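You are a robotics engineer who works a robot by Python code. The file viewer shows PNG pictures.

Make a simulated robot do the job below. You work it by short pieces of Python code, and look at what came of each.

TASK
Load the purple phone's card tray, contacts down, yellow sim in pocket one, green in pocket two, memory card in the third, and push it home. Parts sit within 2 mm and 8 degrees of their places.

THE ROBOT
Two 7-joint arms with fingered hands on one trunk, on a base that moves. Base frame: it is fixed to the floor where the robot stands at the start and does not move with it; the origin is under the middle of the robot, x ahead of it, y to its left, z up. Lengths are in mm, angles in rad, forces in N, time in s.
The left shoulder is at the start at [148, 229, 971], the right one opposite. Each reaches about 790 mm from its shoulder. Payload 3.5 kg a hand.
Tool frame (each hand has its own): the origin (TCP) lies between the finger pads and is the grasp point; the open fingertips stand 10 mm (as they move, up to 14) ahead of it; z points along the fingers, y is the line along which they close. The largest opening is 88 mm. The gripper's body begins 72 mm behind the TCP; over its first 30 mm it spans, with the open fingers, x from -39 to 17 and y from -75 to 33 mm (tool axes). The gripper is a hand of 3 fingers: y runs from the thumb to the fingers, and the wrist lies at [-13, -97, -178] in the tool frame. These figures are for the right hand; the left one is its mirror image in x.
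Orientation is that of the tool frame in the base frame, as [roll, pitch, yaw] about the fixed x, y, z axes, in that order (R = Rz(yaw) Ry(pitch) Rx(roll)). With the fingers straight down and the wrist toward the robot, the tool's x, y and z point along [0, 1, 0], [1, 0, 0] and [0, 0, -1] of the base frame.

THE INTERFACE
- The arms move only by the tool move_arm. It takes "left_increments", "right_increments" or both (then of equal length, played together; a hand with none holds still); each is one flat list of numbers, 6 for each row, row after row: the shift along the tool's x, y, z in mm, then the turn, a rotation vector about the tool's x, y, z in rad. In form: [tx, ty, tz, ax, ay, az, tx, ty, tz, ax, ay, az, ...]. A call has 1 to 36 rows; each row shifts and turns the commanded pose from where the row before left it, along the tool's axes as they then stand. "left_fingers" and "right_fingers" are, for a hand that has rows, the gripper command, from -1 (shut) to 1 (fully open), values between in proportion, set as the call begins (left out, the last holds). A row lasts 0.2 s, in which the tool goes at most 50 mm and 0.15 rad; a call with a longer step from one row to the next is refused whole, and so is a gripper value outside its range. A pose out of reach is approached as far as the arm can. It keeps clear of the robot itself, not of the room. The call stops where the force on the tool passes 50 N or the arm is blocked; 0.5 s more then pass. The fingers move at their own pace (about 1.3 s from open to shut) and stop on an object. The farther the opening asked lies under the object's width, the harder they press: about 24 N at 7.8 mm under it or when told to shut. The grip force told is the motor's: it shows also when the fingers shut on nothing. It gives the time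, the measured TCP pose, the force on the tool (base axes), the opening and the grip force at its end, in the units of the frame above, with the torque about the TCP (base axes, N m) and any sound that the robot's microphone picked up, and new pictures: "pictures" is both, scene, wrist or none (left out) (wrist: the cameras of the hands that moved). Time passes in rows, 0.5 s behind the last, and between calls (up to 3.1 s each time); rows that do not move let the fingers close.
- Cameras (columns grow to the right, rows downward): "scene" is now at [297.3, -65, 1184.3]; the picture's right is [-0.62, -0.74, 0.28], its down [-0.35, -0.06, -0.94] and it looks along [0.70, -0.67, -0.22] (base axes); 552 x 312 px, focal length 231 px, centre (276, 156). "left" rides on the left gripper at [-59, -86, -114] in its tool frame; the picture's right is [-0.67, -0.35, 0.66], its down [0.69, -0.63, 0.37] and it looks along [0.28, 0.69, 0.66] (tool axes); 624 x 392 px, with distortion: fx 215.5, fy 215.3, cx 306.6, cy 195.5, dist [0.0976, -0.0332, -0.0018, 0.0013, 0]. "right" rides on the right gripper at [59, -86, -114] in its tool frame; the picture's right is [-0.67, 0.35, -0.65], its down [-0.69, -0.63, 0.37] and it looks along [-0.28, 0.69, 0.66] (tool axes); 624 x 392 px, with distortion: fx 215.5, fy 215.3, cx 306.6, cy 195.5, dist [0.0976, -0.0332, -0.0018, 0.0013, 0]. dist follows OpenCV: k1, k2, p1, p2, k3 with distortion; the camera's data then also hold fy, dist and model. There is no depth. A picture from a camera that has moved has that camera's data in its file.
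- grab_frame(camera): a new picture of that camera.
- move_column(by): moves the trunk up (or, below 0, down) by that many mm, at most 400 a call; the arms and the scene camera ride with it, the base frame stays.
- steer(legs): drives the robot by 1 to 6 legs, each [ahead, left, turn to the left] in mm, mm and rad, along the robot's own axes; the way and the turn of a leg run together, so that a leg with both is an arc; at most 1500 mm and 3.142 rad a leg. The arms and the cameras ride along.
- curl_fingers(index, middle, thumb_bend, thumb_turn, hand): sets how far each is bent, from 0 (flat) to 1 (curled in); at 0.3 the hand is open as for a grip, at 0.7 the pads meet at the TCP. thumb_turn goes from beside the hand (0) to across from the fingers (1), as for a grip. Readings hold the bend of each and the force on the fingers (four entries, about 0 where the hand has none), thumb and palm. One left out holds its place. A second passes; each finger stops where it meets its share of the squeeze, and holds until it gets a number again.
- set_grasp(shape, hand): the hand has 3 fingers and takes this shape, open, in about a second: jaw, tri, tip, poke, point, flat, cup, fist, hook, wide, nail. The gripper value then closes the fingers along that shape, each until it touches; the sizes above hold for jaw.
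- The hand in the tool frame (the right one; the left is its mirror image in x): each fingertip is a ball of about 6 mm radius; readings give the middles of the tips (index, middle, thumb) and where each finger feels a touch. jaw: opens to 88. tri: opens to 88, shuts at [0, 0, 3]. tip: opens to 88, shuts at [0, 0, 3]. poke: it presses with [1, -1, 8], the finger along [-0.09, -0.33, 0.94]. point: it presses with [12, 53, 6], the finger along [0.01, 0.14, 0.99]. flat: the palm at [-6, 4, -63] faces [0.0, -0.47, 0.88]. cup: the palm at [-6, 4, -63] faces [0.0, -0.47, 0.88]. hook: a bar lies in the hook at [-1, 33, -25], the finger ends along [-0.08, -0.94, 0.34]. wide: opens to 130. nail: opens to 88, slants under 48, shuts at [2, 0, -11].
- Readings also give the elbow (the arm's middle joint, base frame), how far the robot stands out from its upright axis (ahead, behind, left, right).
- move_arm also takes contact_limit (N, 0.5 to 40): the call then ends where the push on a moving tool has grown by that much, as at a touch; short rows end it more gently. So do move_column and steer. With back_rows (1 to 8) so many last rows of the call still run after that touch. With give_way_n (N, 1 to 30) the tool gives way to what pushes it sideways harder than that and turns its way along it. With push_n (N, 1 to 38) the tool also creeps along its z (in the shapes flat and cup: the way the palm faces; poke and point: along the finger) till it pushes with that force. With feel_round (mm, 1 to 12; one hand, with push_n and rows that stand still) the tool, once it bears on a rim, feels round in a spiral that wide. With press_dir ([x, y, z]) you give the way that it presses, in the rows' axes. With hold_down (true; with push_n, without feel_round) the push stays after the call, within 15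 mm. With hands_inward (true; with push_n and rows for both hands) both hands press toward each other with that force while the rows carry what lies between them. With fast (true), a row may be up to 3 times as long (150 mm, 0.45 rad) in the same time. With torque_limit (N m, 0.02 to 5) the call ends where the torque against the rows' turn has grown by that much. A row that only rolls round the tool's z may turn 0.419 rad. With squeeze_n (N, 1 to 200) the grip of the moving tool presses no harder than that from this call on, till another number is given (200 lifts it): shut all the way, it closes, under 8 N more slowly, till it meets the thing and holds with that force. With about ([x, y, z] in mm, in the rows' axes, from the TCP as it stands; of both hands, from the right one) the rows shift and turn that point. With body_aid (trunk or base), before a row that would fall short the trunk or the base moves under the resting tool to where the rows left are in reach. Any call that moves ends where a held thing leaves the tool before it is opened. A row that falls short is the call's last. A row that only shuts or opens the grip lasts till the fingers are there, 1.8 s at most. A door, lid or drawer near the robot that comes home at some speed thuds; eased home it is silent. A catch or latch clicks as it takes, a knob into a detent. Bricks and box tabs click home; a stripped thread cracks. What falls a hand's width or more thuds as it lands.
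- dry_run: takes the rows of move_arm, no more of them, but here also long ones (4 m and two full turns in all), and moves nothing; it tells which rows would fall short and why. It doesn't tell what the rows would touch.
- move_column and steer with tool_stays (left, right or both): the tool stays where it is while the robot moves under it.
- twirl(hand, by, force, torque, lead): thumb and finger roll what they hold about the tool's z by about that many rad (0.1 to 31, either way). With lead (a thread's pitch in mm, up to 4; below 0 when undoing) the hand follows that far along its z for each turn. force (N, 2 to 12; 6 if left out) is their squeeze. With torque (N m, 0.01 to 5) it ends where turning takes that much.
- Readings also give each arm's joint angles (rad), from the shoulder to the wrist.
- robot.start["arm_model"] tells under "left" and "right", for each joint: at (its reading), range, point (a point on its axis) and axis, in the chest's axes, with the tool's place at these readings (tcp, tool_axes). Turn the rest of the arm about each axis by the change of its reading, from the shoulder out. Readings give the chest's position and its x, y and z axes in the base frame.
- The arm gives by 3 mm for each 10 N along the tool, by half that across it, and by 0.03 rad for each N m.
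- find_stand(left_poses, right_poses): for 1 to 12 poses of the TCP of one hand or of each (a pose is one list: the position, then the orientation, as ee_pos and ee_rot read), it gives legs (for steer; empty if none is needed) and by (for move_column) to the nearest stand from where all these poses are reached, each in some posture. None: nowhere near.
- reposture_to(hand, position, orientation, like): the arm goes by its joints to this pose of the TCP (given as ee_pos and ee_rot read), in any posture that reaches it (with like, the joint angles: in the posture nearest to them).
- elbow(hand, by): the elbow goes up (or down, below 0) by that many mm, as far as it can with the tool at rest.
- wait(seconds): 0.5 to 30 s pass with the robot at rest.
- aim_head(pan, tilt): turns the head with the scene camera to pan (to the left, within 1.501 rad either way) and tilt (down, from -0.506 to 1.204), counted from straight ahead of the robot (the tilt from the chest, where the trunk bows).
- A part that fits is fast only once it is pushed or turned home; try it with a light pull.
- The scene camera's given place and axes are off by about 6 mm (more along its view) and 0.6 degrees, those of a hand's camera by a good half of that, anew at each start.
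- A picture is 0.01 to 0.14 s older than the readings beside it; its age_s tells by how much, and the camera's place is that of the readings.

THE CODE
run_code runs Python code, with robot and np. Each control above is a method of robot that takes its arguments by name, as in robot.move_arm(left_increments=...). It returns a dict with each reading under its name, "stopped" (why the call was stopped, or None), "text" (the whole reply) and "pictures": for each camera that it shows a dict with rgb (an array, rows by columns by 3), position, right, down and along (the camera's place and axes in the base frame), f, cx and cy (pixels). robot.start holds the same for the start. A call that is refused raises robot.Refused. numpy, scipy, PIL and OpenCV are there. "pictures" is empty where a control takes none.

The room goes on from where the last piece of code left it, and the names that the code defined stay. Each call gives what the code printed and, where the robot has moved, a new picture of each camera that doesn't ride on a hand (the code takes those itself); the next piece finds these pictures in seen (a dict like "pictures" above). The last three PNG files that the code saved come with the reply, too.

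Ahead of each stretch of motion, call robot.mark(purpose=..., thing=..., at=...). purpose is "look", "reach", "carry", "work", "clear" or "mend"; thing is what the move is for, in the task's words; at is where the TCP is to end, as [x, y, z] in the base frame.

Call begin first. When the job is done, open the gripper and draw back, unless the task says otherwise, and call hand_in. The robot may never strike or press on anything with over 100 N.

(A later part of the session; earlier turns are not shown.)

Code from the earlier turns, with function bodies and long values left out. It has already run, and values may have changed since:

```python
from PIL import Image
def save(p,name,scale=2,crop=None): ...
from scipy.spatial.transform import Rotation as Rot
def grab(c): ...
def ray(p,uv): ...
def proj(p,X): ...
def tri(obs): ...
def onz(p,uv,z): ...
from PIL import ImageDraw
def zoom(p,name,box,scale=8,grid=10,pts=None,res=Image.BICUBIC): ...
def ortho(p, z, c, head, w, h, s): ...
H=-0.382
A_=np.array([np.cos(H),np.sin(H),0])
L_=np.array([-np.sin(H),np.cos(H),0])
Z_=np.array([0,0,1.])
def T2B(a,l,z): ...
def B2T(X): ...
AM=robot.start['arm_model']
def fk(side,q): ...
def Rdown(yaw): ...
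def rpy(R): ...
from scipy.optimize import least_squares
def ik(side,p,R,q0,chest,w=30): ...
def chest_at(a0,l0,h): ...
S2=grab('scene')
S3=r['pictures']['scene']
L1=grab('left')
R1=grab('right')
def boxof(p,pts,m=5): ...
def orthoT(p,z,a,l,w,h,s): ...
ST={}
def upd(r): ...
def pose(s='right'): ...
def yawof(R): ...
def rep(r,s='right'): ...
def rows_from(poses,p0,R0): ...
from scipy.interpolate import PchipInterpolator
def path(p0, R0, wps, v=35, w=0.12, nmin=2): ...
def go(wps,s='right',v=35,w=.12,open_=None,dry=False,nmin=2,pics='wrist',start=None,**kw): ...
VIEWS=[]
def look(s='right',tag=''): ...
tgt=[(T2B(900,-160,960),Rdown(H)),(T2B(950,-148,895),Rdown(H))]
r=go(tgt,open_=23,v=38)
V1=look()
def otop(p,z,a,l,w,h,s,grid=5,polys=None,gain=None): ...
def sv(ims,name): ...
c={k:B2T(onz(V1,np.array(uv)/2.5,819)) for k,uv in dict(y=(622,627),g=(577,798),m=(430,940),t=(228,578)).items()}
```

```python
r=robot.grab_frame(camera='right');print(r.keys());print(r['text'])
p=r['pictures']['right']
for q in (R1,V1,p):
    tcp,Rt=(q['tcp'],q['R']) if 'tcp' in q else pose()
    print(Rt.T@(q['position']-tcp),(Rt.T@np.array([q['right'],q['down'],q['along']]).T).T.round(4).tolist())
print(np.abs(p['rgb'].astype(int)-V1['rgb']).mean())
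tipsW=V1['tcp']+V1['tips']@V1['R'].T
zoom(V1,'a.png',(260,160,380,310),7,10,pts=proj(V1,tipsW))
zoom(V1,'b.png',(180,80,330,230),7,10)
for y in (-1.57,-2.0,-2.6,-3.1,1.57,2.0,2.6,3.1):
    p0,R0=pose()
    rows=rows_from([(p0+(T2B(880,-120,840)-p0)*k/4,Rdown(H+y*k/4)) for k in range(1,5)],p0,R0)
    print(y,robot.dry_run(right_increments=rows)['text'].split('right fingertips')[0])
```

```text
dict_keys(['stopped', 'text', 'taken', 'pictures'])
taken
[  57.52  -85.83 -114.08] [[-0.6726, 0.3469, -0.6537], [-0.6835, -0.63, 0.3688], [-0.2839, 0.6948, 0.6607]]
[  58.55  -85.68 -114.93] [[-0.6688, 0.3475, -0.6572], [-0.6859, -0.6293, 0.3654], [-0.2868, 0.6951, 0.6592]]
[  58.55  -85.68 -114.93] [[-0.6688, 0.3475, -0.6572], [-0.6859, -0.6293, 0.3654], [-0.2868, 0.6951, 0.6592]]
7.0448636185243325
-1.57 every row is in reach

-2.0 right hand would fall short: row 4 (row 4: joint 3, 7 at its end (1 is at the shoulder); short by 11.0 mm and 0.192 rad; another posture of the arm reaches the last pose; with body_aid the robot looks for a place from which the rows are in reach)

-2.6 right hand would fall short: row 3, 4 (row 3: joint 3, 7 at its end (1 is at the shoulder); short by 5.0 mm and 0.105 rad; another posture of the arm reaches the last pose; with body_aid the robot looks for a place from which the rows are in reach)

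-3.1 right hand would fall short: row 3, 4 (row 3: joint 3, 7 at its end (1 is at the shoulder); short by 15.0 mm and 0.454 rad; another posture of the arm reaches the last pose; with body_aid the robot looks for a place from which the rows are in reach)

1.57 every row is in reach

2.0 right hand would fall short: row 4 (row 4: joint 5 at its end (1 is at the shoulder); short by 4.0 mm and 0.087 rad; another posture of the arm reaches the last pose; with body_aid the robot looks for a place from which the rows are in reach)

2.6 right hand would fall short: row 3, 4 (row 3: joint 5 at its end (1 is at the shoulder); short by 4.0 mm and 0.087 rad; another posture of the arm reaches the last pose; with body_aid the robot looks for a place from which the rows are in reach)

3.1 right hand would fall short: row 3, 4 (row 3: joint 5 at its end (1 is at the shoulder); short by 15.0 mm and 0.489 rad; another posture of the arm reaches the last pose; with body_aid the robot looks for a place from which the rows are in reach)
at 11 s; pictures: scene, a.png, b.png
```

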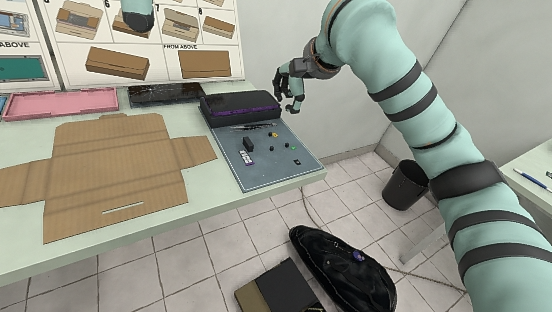

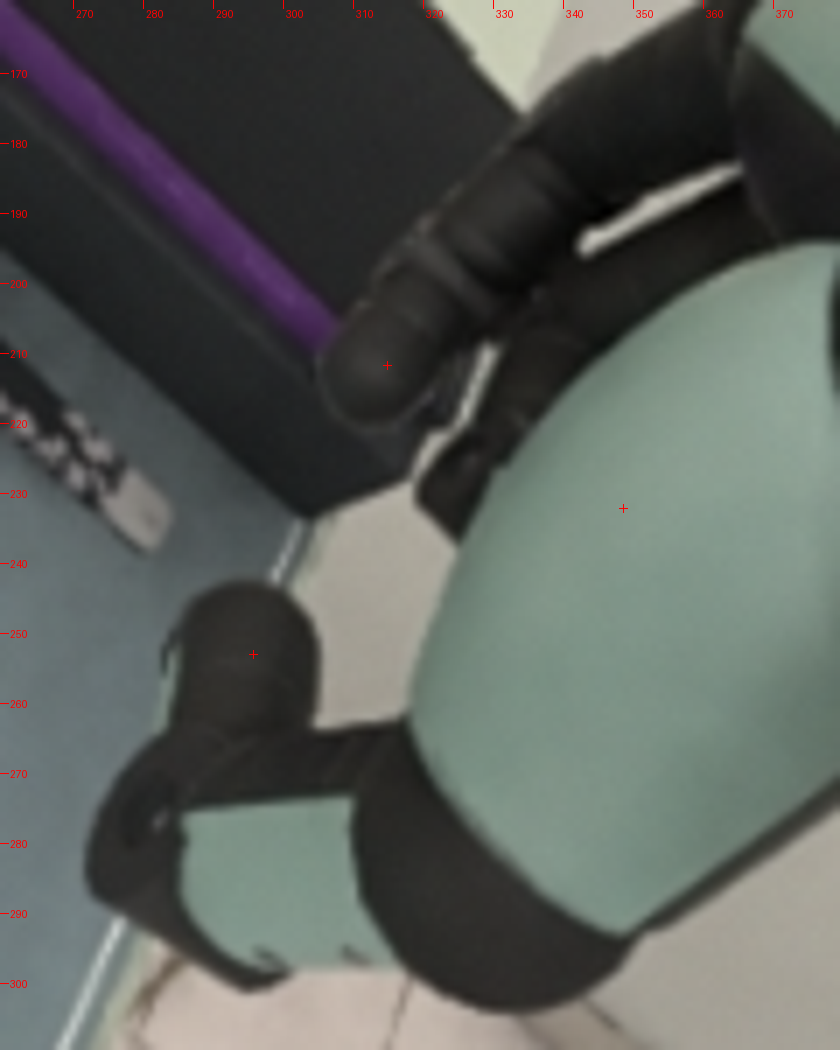

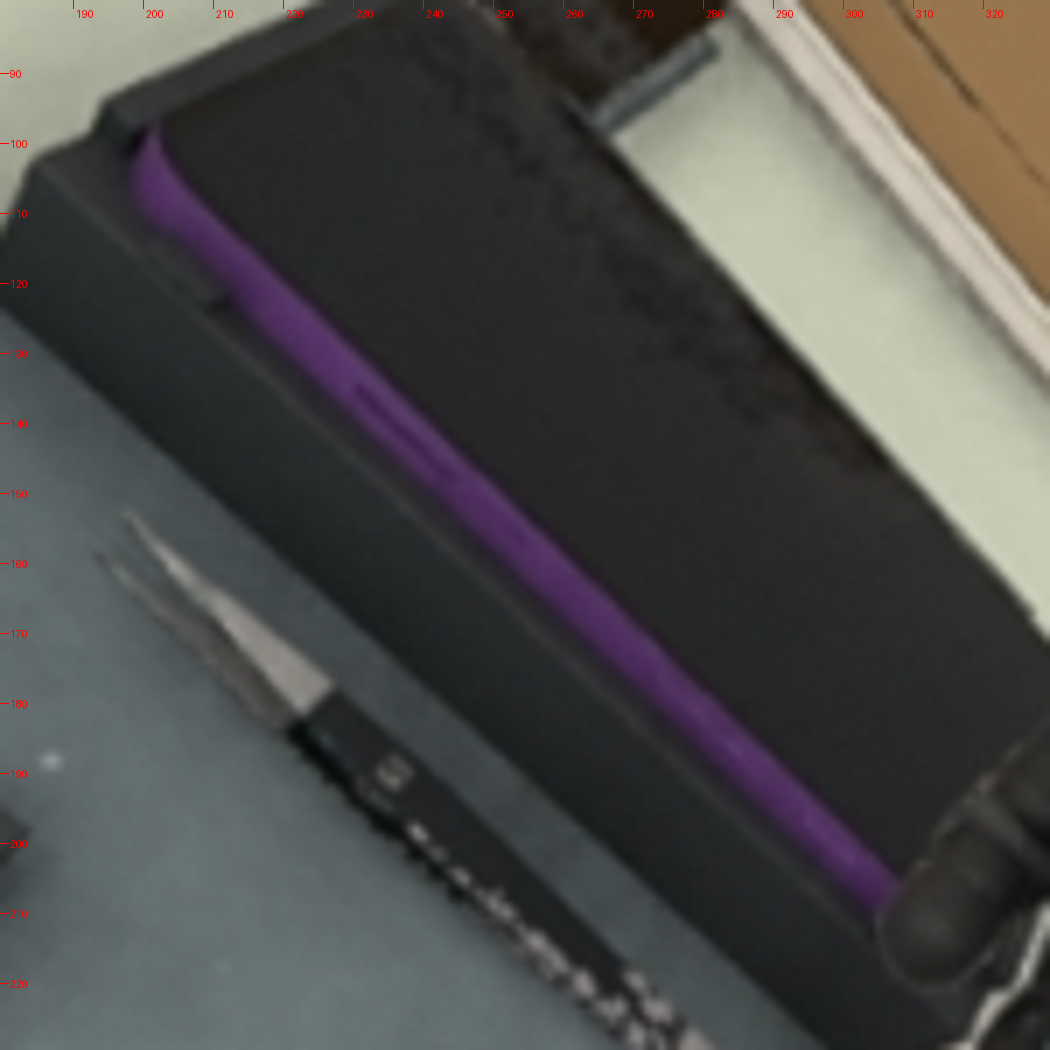

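```python
# fast analytic-ish IK: damped Newton with a swivel task
def chest(): return np.array(ST['chest position']),np.array(ST['chest axes']).T
def rod(a,t):
    K=np.array([[0,-a[2],a[1]],[a[2],0,-a[0]],[-a[1],a[0],0]]);return np.eye(3)+np.sin(t)*K+(1-np.cos(t))*K@K
MP={s:(np.array(AM[s]['point']),np.array(AM[s]['axis'])/np.linalg.norm(AM[s]['axis'],axis=1)[:,None],np.array(AM[s]['at']),np.array(AM[s]['tcp']),np.array(AM[s]['tool_axes']).T,np.array(AM[s]['range'])) for s in AM}
def fk(side,q):
    Pt,Ax,at,tcp,TA,rg=MP[side];R=np.eye(3);t=np.zeros(3);pts=np.zeros((7,3));axs=np.zeros((7,3))
    for i in range(7):
        pts[i]=R@Pt[i]+t;axs[i]=R@Ax[i];Ri=rod(Ax[i],q[i]-at[i]);t=R@(Pt[i]-Ri@Pt[i])+t;R=R@Ri
    return R@tcp+t,R@TA,pts,axs
def ik2(side,p,R,q,ch,it=40,cen=0.15):
    cp,cR=ch;pl=cR.T@(p-cp);Rl=cR.T@R;rg=MP[side][5];mid=rg.mean(1);half=(rg[:,1]-rg[:,0])/2;q=np.array(q,float)
    for k in range(it):
        a,b,pts,axs=fk(side,q);e=np.r_[(pl-a)/300,Rot.from_matrix(Rl@b.T).as_rotvec()]
        J=np.vstack([np.cross(axs,a-pts).T/300,axs.T]);Jp=J.T@np.linalg.inv(J@J.T+1e-4*np.eye(6))
        m=half-np.abs(q-mid);g=-np.sign(q-mid)*np.exp(-m/.2)
        dq=Jp@e+(np.eye(7)-Jp@J)@g*cen*(k<it-4);dq*=min(1,.4/np.abs(dq).max());q=np.clip(q+dq,rg[:,0],rg[:,1])
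    a,b,pts,axs=fk(side,q);e=np.linalg.norm(np.r_[(pl-a),300*Rot.from_matrix(Rl@b.T).as_rotvec()])
    return q,e,(half-np.abs(q-mid)).min(),B2T(cR@pts[3]+cp)
rng=np.random.default_rng(0);ch=chest();rg=MP['right'][5]
sols=[]
for i in range(60):
    q,e,m,el=ik2('right',T2B(861,-151,813),Rdown(H+np.pi),rng.uniform(rg[:,0],rg[:,1]),ch,it=70,cen=.5)
    if e<1 and not any(np.abs(q-s).max()<.3 for s in sols): sols.append(q);print(q,round(m,2),el)
for q0 in sols:
    for sg in (1,-1):
        q=q0.copy();ms=[]
        for k in np.linspace(0,1,19):
            q,e,m,el=ik2('right',T2B(861+57*k,-151+97*k,813+40*np.sin(np.pi*k)),Rdown(H+sg*np.pi*(1-k)),q,ch,it=12,cen=.4);ms.append((round(e),round(m,2)))
        print(q0,sg,max(x[0] for x in ms),min(x[1] for x in ms),q,el)
```

```text
[ 2.26  1.08 -1.97  1.29 -1.71  2.4  -0.45] 0.46 [ 696.06 -237.43 1055.5 ]
[ 2.26 -0.1   1.96  1.29 -1.06 -2.67 -2.91] 0.09 [735.49  43.61 990.54]
[ 2.37 -0.04  2.18  1.29 -0.1   2.43 -1.74] 0.36 [ 732.59   37.02 1022.98]
[ 2.26  1.08 -1.97  1.29 -1.71  2.4  -0.45] 1 106 0.0 [ 1.28  0.91 -0.41  2.   -2.86  2.15  3.  ] [ 671.53 -267.49  841.69]
[ 2.26  1.08 -1.97  1.29 -1.71  2.4  -0.45] -1 0 0.42 [ 2.21  1.31 -1.71  2.01 -2.29  1.23 -2.22] [ 651.36 -289.75 1053.03]
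[ 2.26 -0.1   1.96  1.29 -1.06 -2.67 -2.91] 1 4 0.0 [ 2.72 -0.4   2.4   2.   -0.84 -1.21 -0.89] [ 642.76  146.68 1053.98]
[ 2.26 -0.1   1.96  1.29 -1.06 -2.67 -2.91] -1 728 0.0 [ 2.21  0.29  1.51  0.35  0.88 -2.86 -3.  ] [ 754.69  -68.19 1023.9 ]
[ 2.37 -0.04  2.18  1.29 -0.1   2.43 -1.74] 1 3 0.0 [ 2.72 -0.4   2.4   2.    1.63  1.2   1.59] [ 642.43  146.82 1054.31]
[ 2.37 -0.04  2.18  1.29 -0.1   2.43 -1.74] -1 427 0.0 [ 2.97  0.29  2.57  2.31 -0.22  0.12 -2.81] [ 642.19  -12.62 1196.46]
at 11 s; pictures: none, as the robot has not moved
```

```python
from scipy import ndimage as ndi
def look(s='right',tag='',n=6):
    ps=[robot.grab_frame(camera=s)['pictures'][s] for i in range(n)]
    p=dict(ps[-1]);fr=[q['rgb'].astype(np.float32) for q in ps if np.allclose(q['position'],ps[-1]['position'],atol=.05)]
    p['fl']=np.mean(fr,0);p['rgb']=np.clip(p['fl']+.5,0,255).astype(np.uint8);p['tag']=tag;p['cam']=s;p['n']=len(fr)
    M=np.array([p['right'],p['down'],p['along']]);U,_,Vt=np.linalg.svd(M);M=U@Vt;p['right'],p['down'],p['along']=M
    if s!='scene': p['tcp'],p['R']=pose(s);p['tips']=np.array(ST[s+'_fingertips'])
    VIEWS.append(p);return p
V1=look(tag='hover y');print(V1['n'])
SIM=np.array([(-6.15,-4.4),(6.15,-4.4),(6.15,2.75),(4.5,4.4),(-6.15,4.4)])  # (right, up) as it sits in the tray
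MEM=np.array([(-5.5,-7.5),(5.5,-7.5),(5.5,1.1),(4.2,7.5),(-5.5,7.5)])
def place(poly,a,l,th):
    c,s=np.cos(th),np.sin(th);up=poly[:,1];lf=-poly[:,0]
    return np.c_[a+c*up-s*lf,l+s*up+c*lf]
def sample(p,T,chan):
    X=T[:,0:1]*A_+T[:,1:2]*L_+T[:,2:3]*Z_
    uv=proj(p,X);im=p.get('fl',p['rgb'].astype(np.float32))@np.array(chan,np.float32)
    return ndi.map_coordinates(im,[uv[:,1],uv[:,0]],order=3,mode='nearest')
def edges(polys,step=.5,trim=.9):
    pts=[];ns=[];ids=[]
    for k,poly in enumerate(polys):
        for i in range(len(poly)):
            a,b=poly[i],poly[(i+1)%len(poly)];L=np.linalg.norm(b-a);t=(b-a)/L
            for s in np.arange(trim,L-trim+1e-6,step): pts.append(a+t*s);ns.append([t[1],-t[0]]);ids.append((k,i))
    return np.array(pts),np.array(ns),ids
def fitpoly(p,polys,x0,z,chan,rng_=1.6,it=4,keep=None,verbose=True):
    # chan: weights so that the inside is brighter than the outside
    pts,ns,ids=edges(polys);x=np.r_[x0,0.]
    if keep is not None:
        m=np.array([keep(q,i) for q,i in zip(pts,ids)]);pts,ns=pts[m],ns[m]
    for k in range(it):
        Pp=place(pts,*x[:3]);N=place(ns,0,0,x[2]);rr=rng_ if k<2 else min(rng_,.9);ds=np.arange(-rr,rr+.01,.05)+x[3]
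        Q=(Pp[:,None]+N[:,None]*ds[None,:,None]).reshape(-1,2)
        I=sample(p,np.c_[Q,np.full(len(Q),z)],chan).reshape(len(Pp),-1)
        G=-ndi.gaussian_filter1d(I,4,axis=1,order=1,mode='nearest');j=G.argmax(1);g=G.max(1)
        ok=(j>1)&(j<len(ds)-2)&(g>.35*np.median(g));d=ds[j]
        rel=Pp-x[:2];J=np.c_[N,-rel[:,1]*N[:,0]+rel[:,0]*N[:,1],np.ones(len(N))]
        s=least_squares(lambda v:J[ok]@v-d[ok],np.zeros(4),loss='soft_l1',f_scale=.12);x[:3]+=s.x[:3];x[3]=s.x[3]
    if verbose: print('fit a %.2f l %.2f th %.2f deg grow %.2f  rms %.2f n %d/%d'%(x[0],x[1],np.degrees(x[2]),x[3],np.std(s.fun),ok.sum(),len(ok)))
    return x
CY,CG,CM,CW=(.5,.5,-1),(-1,1,0),(-.33,-.34,-.33),(.33,.34,.33)
y1=fitpoly(V1,[SIM],(956,-148,np.radians(97)),819,CY)
g1=fitpoly(V1,[SIM],(903,-167,np.radians(7)),819,CG)
m1=fitpoly(V1,[MEM],(861.4,-150.7,np.radians(180)),819,CM)
for poly,x in ((SIM,(894.2,-54.2,0)),(SIM,(904.9,-54.2,0)),(MEM,(918.7,-54.3,0))): fitpoly(V1,[poly],x,819,CW)
sv([otop(V1,819,*x[:2],24,24,20,polys=[place(pl,*x[:3])]) for x,pl in ((y1,SIM),(g1,SIM),(m1,MEM))],'b.png')
```

```text
6
fit a 956.43 l -147.60 th 96.49 deg grow 0.17  rms 0.09 n 68/68
fit a 903.61 l -166.91 th 8.57 deg grow 0.15  rms 0.09 n 68/68
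fit a 861.27 l -150.71 th 179.64 deg grow 0.20  rms 0.14 n 80/86
fit a 894.29 l -54.20 th -0.02 deg grow 0.34  rms 0.09 n 68/68
fit a 904.91 l -54.31 th -0.37 deg grow 0.31  rms 0.09 n 68/68
fit a 918.69 l -54.36 th 0.20 deg grow 0.34  rms 0.16 n 86/86
at 11 s; pictures: b.png
```

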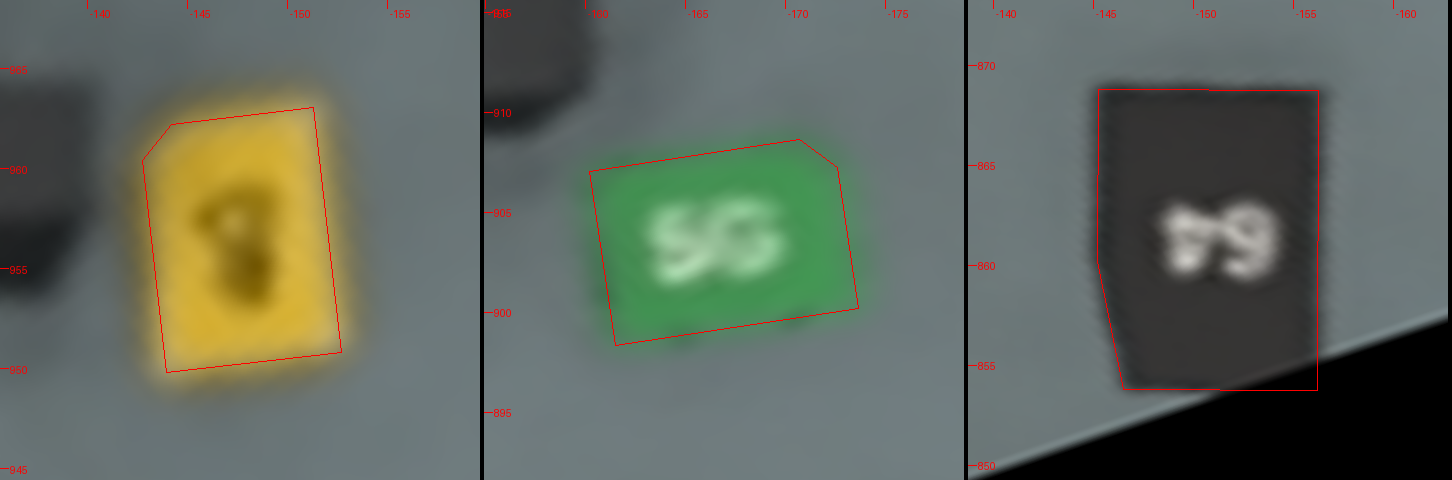

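```python
def tcp_for(a,l,z,yaw,off=(1.5,0)):
    R=Rdown(H+yaw);return T2B(a,l,z)-R[:,0]*off[0]-R[:,1]*off[1],R
tg=tcp_for(956.4,-147.6,832,np.radians(6.5));print(B2T(tg[0]))
robot.mark(purpose='reach',thing='yellow sim',at=list(tg[0]))
r=go([tg],v=22)
V2=look(tag='low y');save(V2,'a.png',2.5)
y2=fitpoly(V2,[SIM],y1[:3],819,CY,rng_=3)
g2=fitpoly(V2,[SIM],g1[:3],819,CG,rng_=3)
for poly,x in ((SIM,(894.2,-54.2,0)),(SIM,(904.9,-54.2,0)),(MEM,(918.7,-54.3,0))): fitpoly(V2,[poly],x,819,CW)
sv([otop(V2,819,925,-105,180,210,6,10)],'b.png')
```

```text
[ 956.57 -149.09  832.  ]
t 11.9 stop None | T [ 956.69 -150.84  830.5 ] yaw 0.115 ztool [0.001, 0.003, -1.0] | F [-0.11 -0.26  0.2 ] w 23.1 g 0.2
   tips [[1.3, 18.3, -10.9], [-8.7, -2.8, -39.9], [1.2, -18.4, -10.9]] ff [0.0, 0.1, 0.1, 0.1, 0.1, 0.0] q [1.251, 1.077, -0.316, 1.751, 1.609, -1.85, 1.054]
   >> right joints allow a turn about the tool's z of: [1.396, -1.745]
fit a 956.43 l -146.70 th 97.31 deg grow 0.23  rms 0.13 n 68/68
fit a 903.17 l -166.30 th 8.72 deg grow 0.22  rms 0.08 n 68/68
fit a 893.73 l -52.27 th -0.04 deg grow 0.31  rms 0.05 n 68/68
fit a 904.44 l -52.42 th -0.11 deg grow 0.27  rms 0.07 n 68/68
fit a 918.21 l -52.61 th -0.28 deg grow 0.26  rms 0.10 n 86/86
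at 12 s; pictures: scene, a.png, b.png
```

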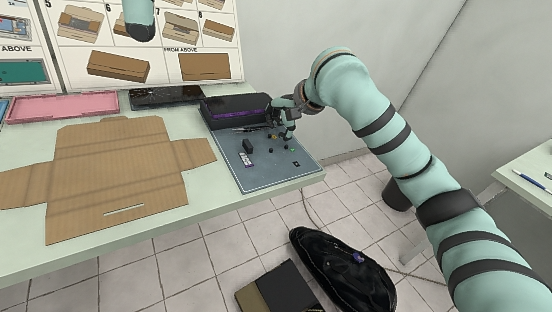

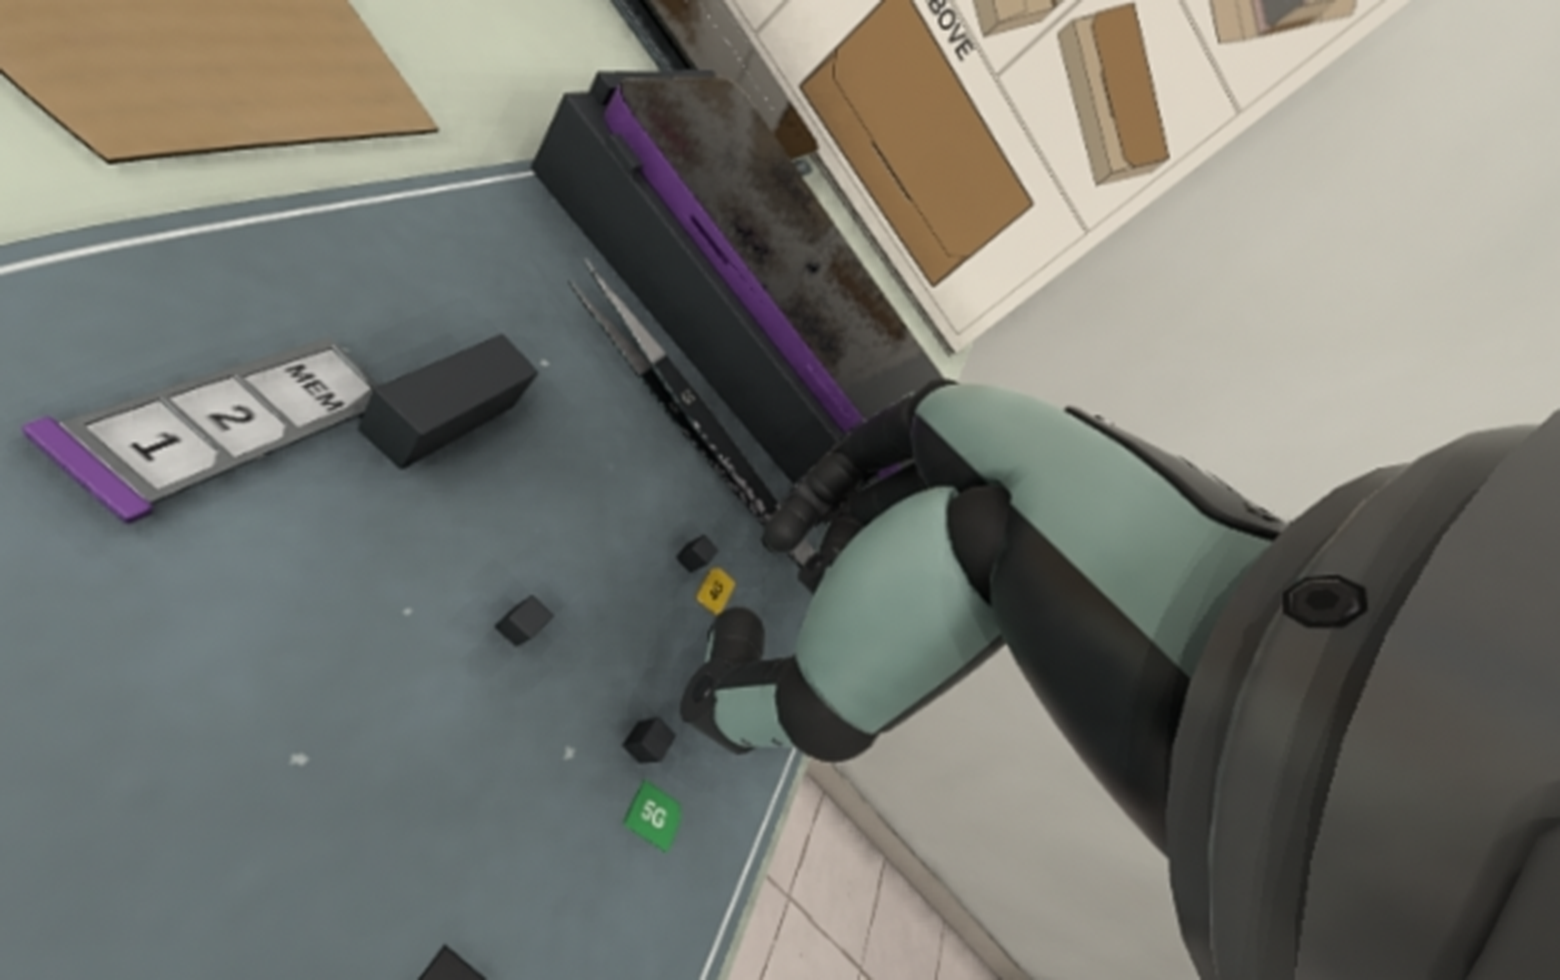

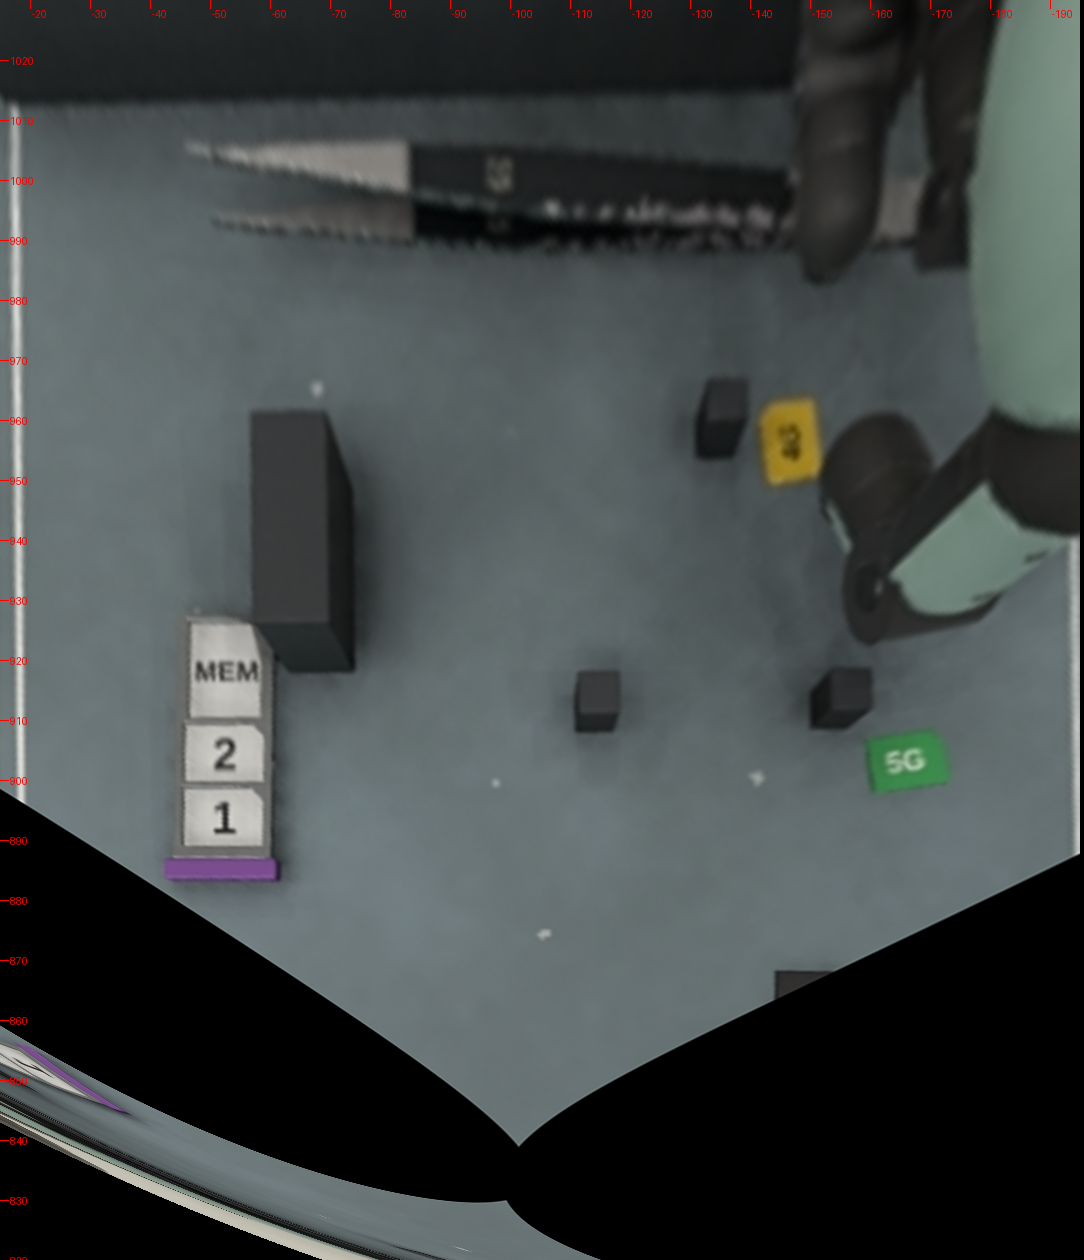

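```python
def blob(p,uv,r=4,sign=1):
    im=p.get('fl',p['rgb'].astype(np.float32)).mean(2)*sign;u,v=uv
    for k in range(4):
        x0,y0=int(round(u)),int(round(v));sub=im[y0-r:y0+r+1,x0-r:x0+r+1]
        if sub.shape!=(2*r+1,2*r+1): return None
        bg=np.median(np.r_[sub[0],sub[-1],sub[:,0],sub[:,-1]]);w=np.clip(sub-bg-.3*(sub.max()-bg),0,None)
        if w.sum()==0 or sub.max()-bg<8: return None
        yy,xx=np.mgrid[-r:r+1,-r:r+1];u=x0+(w*xx).sum()/w.sum();v=y0+(w*yy).sum()/w.sum()
    return np.array([u,v])
SPK={'s1':(965.5,-69.2),'s2':(900.2,-98.8),'s3':(901,-142),'s4':(875.2,-106.8),'s5':(852,-67.5),'s6':(871.8,-183.7)}
OBS=[]
def addobs(p,name,uv,sig=.2):
    if uv is not None: OBS.append((p,name,np.array(uv,float),sig))
for p,sh in ((V1,(0,0)),(V2,(-.5,1.3))):
    for k,(a,l) in SPK.items():
        uv=proj(p,T2B(a+sh[0],l+sh[1],819))[0]
        if 6<uv[0]<618 and 6<uv[1]<386 and not(p is V2 and k in('s5','s6')):
            b=blob(p,uv,r=7 if k=='s5' else 5);addobs(p,k,b,.25);print(p['tag'],k,uv,b)
    for k,poly,x,ch_ in (('y',SIM,y1[:3],CY),('g',SIM,g1[:3],CG),('p1',SIM,(894.2,-53.5,0),CW),('p2',SIM,(904.9,-53.5,0),CW),('p3',MEM,(918.7,-53.5,0),CW)):
        x=fitpoly(p,[poly],x,819,ch_,rng_=2,verbose=False);addobs(p,k,proj(p,T2B(x[0],x[1],819))[0],.2)
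addobs(V1,'m',proj(V1,T2B(m1[0],m1[1],819))[0],.5)
R1['cam']='right';L1['cam']='left';S3['cam']='scene';R1['tag']='R1';L1['tag']='L1';S3['tag']='S3'
for k,uv in dict(y=(212.7,108.7),g=(206,125.7),m=(186,129.5)).items(): addobs(R1,k,uv,.4)
for k,uv in dict(s4=(168.5,109),s3=(195,117.5),s5=(139.3,97)).items():
    b=blob(R1,uv,3);print(k,b);addobs(R1,k,b,.5)
for k,uv in dict(y=(463.5,115.2),g=(505.5,115),m=(526.8,133)).items(): addobs(L1,k,uv,.4)
for k,uv in dict(s1=(423,149),s3=(493,128.7),s4=(490,153.3),s5=(483.3,180.2)).items():
    b=blob(L1,uv,3);print(k,b);addobs(L1,k,b,.5)
zoom(V2,'a.png',(275,195,335,275),14,5,pts=proj(V2,V2['tcp']+V2['tips']@V2['R'].T))
zoom(V1,'b.png',(275,195,335,275),14,5,pts=proj(V1,V1['tcp']+V1['tips']@V1['R'].T))
for q in (V1,V2):
    tcp,Rt=(q['tcp'],q['R'])
    print(Rt.T@(q['position']-tcp),(Rt.T@np.array([q['right'],q['down'],q['along']]).T).T.round(4).tolist())
```

```text
hover y s1 [186.86 188.04] [186.87 188.23]
hover y s2 [152.53 273.65] [152.53 274.  ]
hover y s3 [203.69 305.  ] [203.75 305.21]
hover y s4 [128.9 316.9] [128.95 317.18]
hover y s5 [ 17.89 321.81] [ 17.67 322.41]
hover y s6 [221.73 377.97] [221.72 378.32]
low y s1 [217.17 144.85] [217.35 144.72]
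low y s2 [162.69 243.57] [162.51 244.11]
low y s3 [226.77 299.83] [227.21 300.78]
low y s4 [119.7  302.02] [119.24 303.24]
s4 [169.81 109.25]
s3 [195.   118.03]
s5 [139.52  97.17]
s1 [423.22 148.91]
s3 [493.11 128.94]
s4 [490.14 153.42]
s5 [483.24 180.36]
[  58.55  -85.68 -114.93] [[-0.6688, 0.3474, -0.6572], [-0.6859, -0.6293, 0.3653], [-0.2867, 0.6951, 0.6592]]
[  59.7   -86.85 -114.16] [[-0.6695, 0.347, -0.6567], [-0.6857, -0.6287, 0.3668], [-0.2856, 0.6959, 0.6589]]
at 12 s; pictures: a.png, b.png
```

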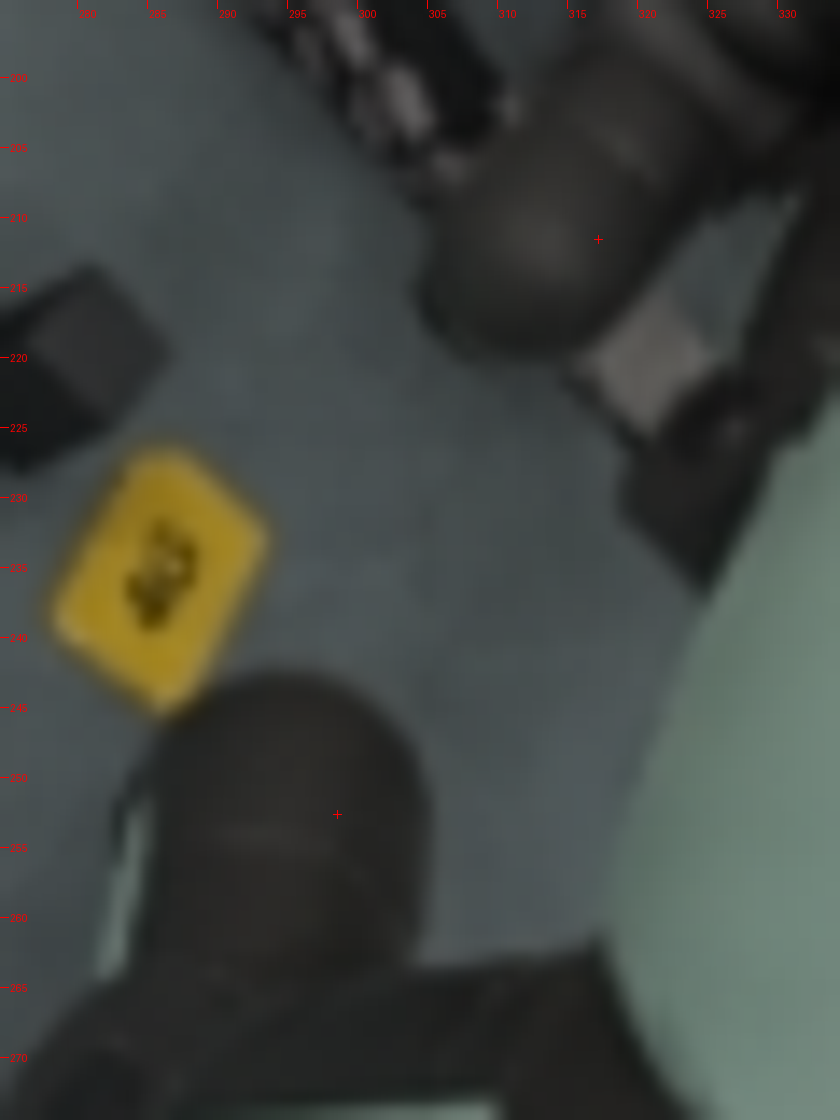

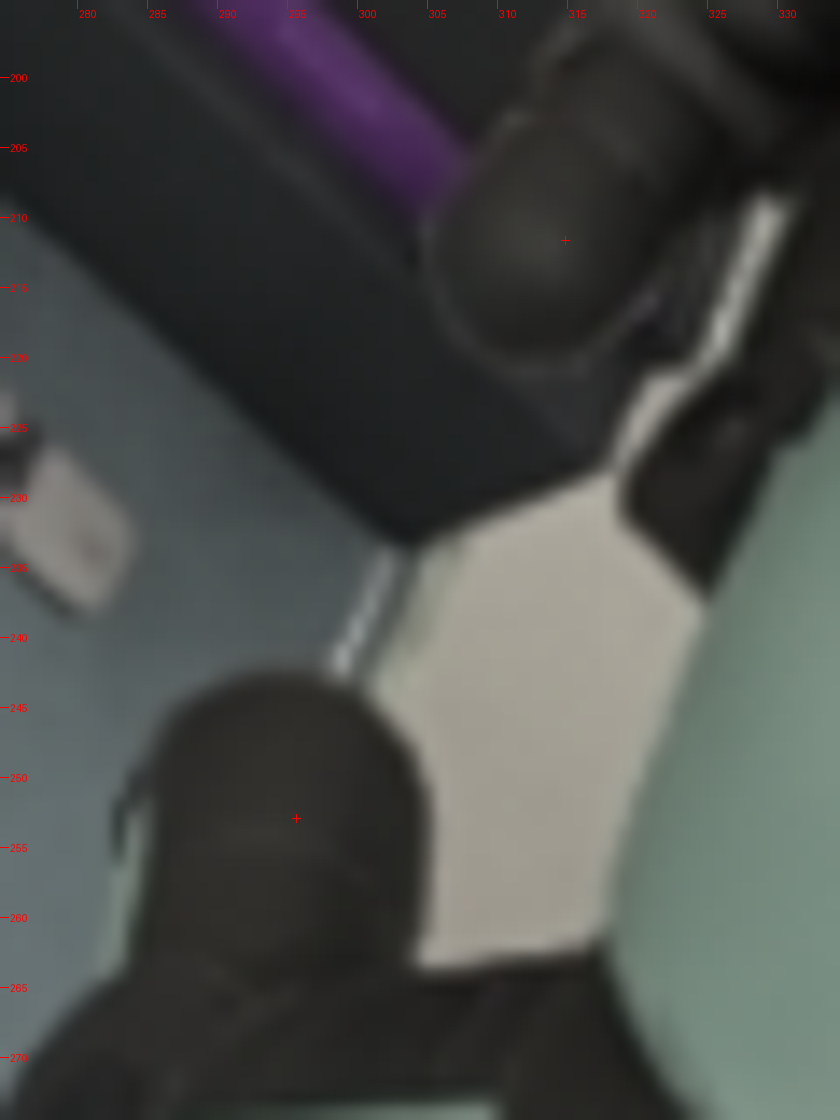

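```python
def orth(M): U,_,Vt=np.linalg.svd(M);return U@Vt
MN={'right':(np.array([59,-86,-114.]),orth(np.array([[-0.671,0.3474,-0.655],[-0.6848,-0.6294,0.3672],[-0.2847,0.6951,0.6601]])).T)}
Sx=np.diag([-1,1,1.]);Mr=MN['right'][1];MN['left']=(Sx@MN['right'][0],np.c_[-Sx@Mr[:,0],Sx@Mr[:,1],Sx@Mr[:,2]])
def camR(p): return orth(np.array([p['right'],p['down'],p['along']]).T)
def tool_meas(p):
    t,Rm=MN[p['cam']];Rc=camR(p)@Rm.T;pc=np.array(p['position'])-Rc@t
    Rt=Rot.from_matrix([Rc,p['R']]).mean().as_matrix();return (pc+p['tcp'])/2,Rt
def withcam(p,tool,mount):
    q=dict(p);tp,tR=tool;t,Rm=mount;q['position']=tp+tR@t;q['right'],q['down'],q['along']=(tR@Rm).T;q['tool']=tool;return q
def mount_of(s,v): t,Rm=MN[s];return t+v[:3],Rot.from_rotvec(v[3:6]).as_matrix()@Rm
TIPOBS=[('right',(1.3,18.3,-10.9),(313.2,212.1),.7),('right',(1.2,-18.4,-10.9),(294.85,252.4),.7)]
PLANE={'s1':0,'s2':0,'s3':0,'s4':0,'s5':0,'s6':0,'y':.6,'g':.6,'m':.7,'p1':.6,'p2':.6,'p3':.6}
EXTRA=[]
CAL={}
def bundle(verbose=True):
    views=[];[views.append(o[0]) for o in OBS if not any(o[0] is v for v in views)]
    names=sorted({o[1] for o in OBS});vi=lambda p:[i for i,v in enumerate(views) if v is p][0]
    X0=[]
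    for n in names:
        ob=[(o[0],o[2]) for o in OBS if o[1]==n]
        X0.append(CAL['X'][n] if n in CAL.get('X',{}) else (B2T(onz(*ob[0],821)) if n in PLANE else B2T(tri(ob)[0])))
    tm=[tool_meas(v) for v in views];nv=len(views)
    byv=[[o for o in OBS if o[0] is v] for v in views]
    def unpack(x):
        mo={'right':mount_of('right',x[:6]),'left':mount_of('left',x[6:12])};d=x[13:13+6*nv].reshape(nv,6)
        tools=[(tm[i][0]+d[i,:3],Rot.from_rotvec(d[i,3:]).as_matrix()@tm[i][1]) for i in range(nv)]
        return mo,x[12],d,tools,dict(zip(names,x[13+6*nv:].reshape(-1,3)))
    def f(x):
        mo,zm,d,tools,X=unpack(x);res=[x[:3]/2,x[3:6]/.005,x[6:9]/2,x[9:12]/.005,(d[:,:3]/.45).ravel(),(d[:,3:]/.0016).ravel()]
        for i,v in enumerate(views):
            q=withcam(v,tools[i],mo[v['cam']]);uv=proj(q,[T2B(*X[o[1]]) for o in byv[i]])
            res.append(((uv-np.array([o[2] for o in byv[i]]))/np.array([o[3] for o in byv[i]])[:,None]).ravel())
        for s,tp,uv,sg in TIPOBS:
            res.append((proj(withcam(V1,(np.zeros(3),np.eye(3)),mo[s]),tp)[0]-uv)/sg)
        res.append([(X[n][2]-zm-h)/(.1 if h==0 else .3) for n,h in PLANE.items() if n in X])
        for e in EXTRA: res.append(np.atleast_1d(e(X,zm,lambda p:tools[vi(p)])))
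        return np.concatenate(res)
    x0=np.r_[CAL.get('mv',np.zeros(12)),CAL.get('zm',821),np.zeros(6*nv),np.ravel(X0)]
    s=least_squares(f,x0,loss='soft_l1',f_scale=2,x_scale='jac');mo,zm,d,tools,X=unpack(s.x)
    C=np.linalg.inv(s.jac.T@s.jac);sd=np.sqrt(np.diag(C))
    CAL.update(mo=mo,zm=zm,X=X,mv=s.x[:12])
    for i,v in enumerate(views): v['c']=withcam(v,tools[i],mo[v['cam']])
    if verbose:
        print('rms',np.sqrt(np.mean(s.fun**2)),'zm %.2f +- %.2f'%(zm,sd[12]));print('right mount',s.x[:3],s.x[3:6]*1000,'+-',sd[:3],sd[3:6]*1000);print('left mount',s.x[6:9],s.x[9:12]*1000)
        for i,v in enumerate(views): print(v['tag'],'tool',B2T(tools[i][0]),'yaw %.2f'%np.degrees(yawof(tools[i][1])),'d',B2T(d[i,:3]),d[i,3:]*1000)
        for j,n in enumerate(names): print(n,X[n],sd[13+6*nv+3*j:][:3])
bundle()
```

```text
rms 0.3673289886313569 zm 824.82 +- 1.63
right mount [-1.64 -0.21 -1.45] [-5.72  2.53 -1.34] +- [0.78 1.   1.25] [2.72 3.26 2.71]
left mount [ 0.36 -3.05  1.21] [8.26 2.18 3.21]
hover y tool [ 948.22 -147.5   899.43] yaw -0.20 d [-0.23  0.   -0.13] [0.17 0.35 0.25]
low y tool [ 956.62 -150.71  830.78] yaw 6.62 d [ 0.31 -0.09  0.09] [-0.21 -0.28  0.02]
R1 tool [ 635.74 -313.27 1097.67] yaw -4.37 d [0.05 0.06 0.1 ] [ 0.29 -0.59 -0.03]
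L1 tool [ 801.09   88.12 1099.1 ] yaw -4.37 d [-0.12  0.03 -0.06] [ 0.4   0.27 -0.43]
g [ 902.95 -165.21  825.47] [1.12 0.94 1.65]
m [ 861.85 -149.58  825.54] [1.06 0.94 1.65]
p1 [893.84 -55.7  825.5 ] [1.11 0.79 1.66]
p2 [904.17 -55.78 825.46] [1.14 0.78 1.66]
p3 [917.56 -55.85 825.35] [1.17 0.77 1.66]
s1 [963.47 -70.3  824.81] [1.3  0.74 1.64]
s2 [899.59 -99.32 824.82] [1.11 0.78 1.64]
s3 [ 900.43 -141.39  824.81] [1.11 0.86 1.64]
s4 [ 875.28 -107.15  824.81] [1.06 0.8  1.64]
s5 [852.44 -68.86 824.81] [1.05 0.82 1.64]
s6 [ 871.98 -181.89  824.82] [1.08 1.04 1.64]
y [ 954.36 -146.52  825.4 ] [1.27 0.86 1.65]
at 12 s; pictures: none, as the robot has not moved
```

```python
y2=fitpoly(V2['c'],[SIM],(954.4,-146.5,np.radians(97)),825.4,CY);fitpoly(V2['c'],[SIM],(903,-165.2,np.radians(8)),825.4,CG);fitpoly(V1['c'],[MEM],(861.8,-149.6,np.radians(180)),825.5,CM)
tg=tcp_for(y2[0],y2[1],824,np.radians(7));print(B2T(tg[0]))
robot.mark(purpose='reach',thing='yellow sim',at=list(tg[0]-Z_*4))
r=go([tg],start=V2['c']['tool'],v=5,contact_limit=3,pics='none')
r=upd(robot.move_arm(right_increments=[0]*6*5,push_n=3));rep(r)
V3=look(tag='down y');zoom(V3,'a.png',(255,175,355,285),9,10)
```

```text
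fit a 954.33 l -146.50 th 97.15 deg grow 0.04  rms 0.13 n 68/68
fit a 902.97 l -165.27 th 8.59 deg grow 0.01  rms 0.06 n 68/68
fit a 861.82 l -149.52 th 179.70 deg grow 0.00  rms 0.15 n 80/86
[ 954.51 -147.99  824.  ]
t 12.9 stop None | T [ 955.33 -146.65  823.  ] yaw 0.120 ztool [-0.004, -0.005, -1.0] | F [-0.32 -0.02  0.7 ] w 23.1 g 0.1
   tips [[1.3, 18.3, -10.9], [-8.7, -2.8, -39.9], [1.2, -18.4, -10.9]] ff [0.0, 0.1, 0.0, 0.0, 0.1, 0.1] q [1.239, 1.072, -0.323, 1.761, 1.597, -1.845, 1.052]
   >> right joints allow a turn about the tool's z of: [1.396, -1.745]
t 14.1 stop None | T [ 955.85 -146.87  822.3 ] yaw 0.122 ztool [-0.006, -0.006, -1.0] | F [0.28 0.11 3.8 ] w 23.1 g 0.0
   tips [[1.3, 18.3, -10.9], [-8.7, -2.8, -39.9], [1.2, -18.4, -10.9]] ff [0.0, 0.0, 0.0, 0.0, 3.7, 0.1] q [1.239, 1.07, -0.326, 1.758, 1.595, -1.843, 1.051]
   >> right_touch: [-, -, [-0.5, -38.7, -9.9]]
   >> right joints allow a turn about the tool's z of: [1.396, -1.745]
at 14 s; pictures: scene, a.png
```

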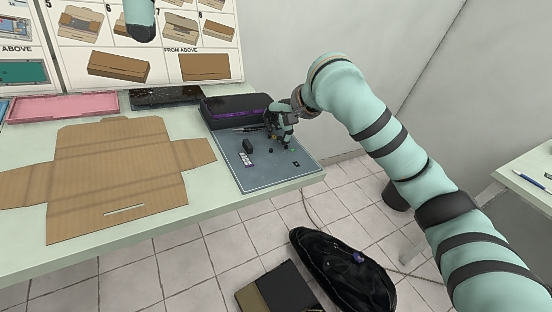

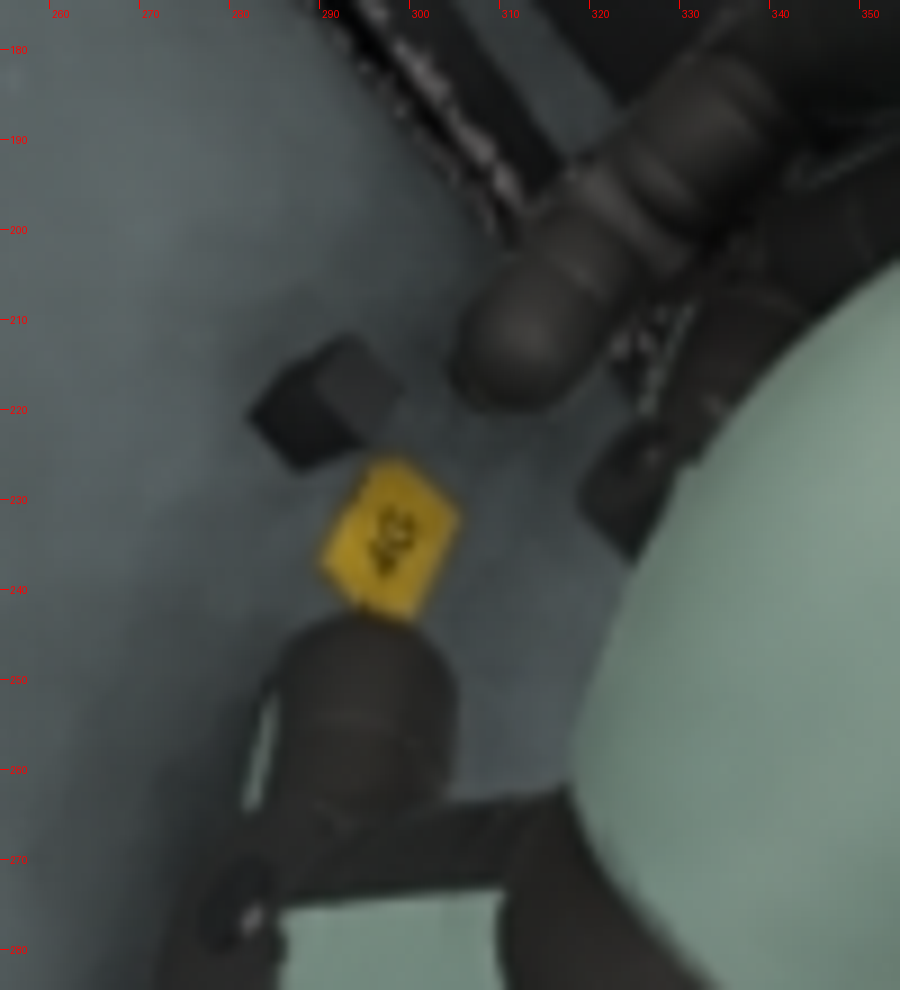

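```python
LM={}  # landmarks usable for localising
def guess(p): return withcam(p,tool_meas(p),CAL['mo'][p['cam']])
def inview(q,T,m=8):
    X=T2B(*T);c=(X-q['position']);uv=proj(q,X)[0];z=c@q['along']
    return z>0 and z/np.linalg.norm(c)>.5 and m<uv[0]<624-m and m<uv[1]<392-m
def autoobs(p,specks=('s1','s2','s3','s4','s5','s6'),shapes=(),tol=3.5):
    q=guess(p);out=[]
    for k in specks:
        if not inview(q,CAL['X'][k],9): continue
        uv=proj(q,T2B(*CAL['X'][k]))[0];b=blob(p,uv,r=8 if k=='s5' else 6)
        if b is not None and np.linalg.norm(b-uv)<tol*1.6: addobs(p,k,b,.3);out.append((k,(b-uv).round(1).tolist()))
    for k in shapes:
        poly,th,ch_=SH[k];X=CAL['X'][k]
        if not inview(q,X,18): continue
        x=fitpoly(q,[poly],(X[0],X[1],th),X[2],ch_,rng_=2,verbose=False);addobs(p,k,proj(q,T2B(x[0],x[1],X[2]))[0],.2);out.append((k,(x[:2]-X[:2]).round(2).tolist()))
    print(out)
SH={'y':(SIM,np.radians(97),CY),'g':(SIM,np.radians(8.6),CG),'m':(MEM,np.radians(179.7),CM),'p1':(SIM,0,CW),'p2':(SIM,0,CW),'p3':(MEM,0,CW)}
autoobs(V3,shapes=('y','g','p1','p2'));bundle()
save(V3,'a.png',2.5)
sv([otop(V3['c'],CAL['zm'],930,-148,60,90,10),otop(V3['c'],CAL['zm']+6,930,-148,60,90,10)],'b.png')
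sv([otop(V1['c'],CAL['zm'],930,-148,60,90,10),otop(V1['c'],CAL['zm']+6,930,-148,60,90,10)],'c.png')
tp,tR=V3['c']['tool'];print('touch',B2T(tp+tR@np.array([-.5,-38.7,-9.9])),'tips',B2T(tp+V3['tips']@tR.T))
```

```text
[('s1', [0.3, -0.2]), ('s2', [0.6, -0.8]), ('s3', [0.5, -0.8]), ('s4', [0.8, -1.0]), ('y', [0.45, 0.04]), ('g', [0.37, -0.1]), ('p1', [0.38, 0.15]), ('p2', [0.39, 0.11])]
rms 0.3500198290693552 zm 825.00 +- 1.53
right mount [-1.64 -0.32 -1.45] [-6.41  2.65 -1.46] +- [0.77 0.99 1.24] [2.56 3.05 2.69]
left mount [ 0.35 -2.93  1.25] [8.14 2.18 3.15]
hover y tool [ 948.3  -147.49  899.45] yaw -0.21 d [-0.15  0.01 -0.11] [0.13 0.38 0.18]
low y tool [ 956.75 -150.68  830.85] yaw 6.61 d [ 0.43 -0.07  0.17] [-0.27 -0.05 -0.08]
R1 tool [ 635.73 -313.27 1097.66] yaw -4.37 d [0.04 0.06 0.08] [ 0.29 -0.48 -0.01]
L1 tool [ 801.09   88.12 1099.1 ] yaw -4.37 d [-0.12  0.03 -0.06] [ 0.4   0.26 -0.42]
down y tool [ 955.35 -147.17  821.89] yaw 7.06 d [-0.18 -0.03 -0.08] [ 0.12 -0.41  0.15]
g [ 903.02 -165.12  825.67] [1.09 0.87 1.54]
m [ 861.95 -149.5   825.72] [1.04 0.87 1.55]
p1 [893.91 -55.68 825.69] [1.09 0.74 1.55]
p2 [904.24 -55.77 825.65] [1.11 0.73 1.55]
p3 [917.62 -55.82 825.54] [1.14 0.72 1.55]
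s1 [963.48 -70.28 824.99] [1.25 0.68 1.53]
s2 [899.66 -99.26 825.  ] [1.08 0.72 1.53]
s3 [ 900.51 -141.3   824.99] [1.08 0.79 1.53]
s4 [ 875.37 -107.09  825.  ] [1.04 0.74 1.54]
s5 [852.54 -68.83 825.  ] [1.03 0.77 1.54]
s6 [ 872.08 -181.76  825.  ] [1.06 0.95 1.54]
y [ 954.42 -146.42  825.59] [1.23 0.79 1.54]
touch [ 917.07 -152.37  832.08] tips [[ 973.42 -143.57  832.66]
 [ 953.9  -155.93  861.85]
 [ 937.01 -148.18  832.92]]
at 14 s; pictures: a.png, b.png, c.png
```

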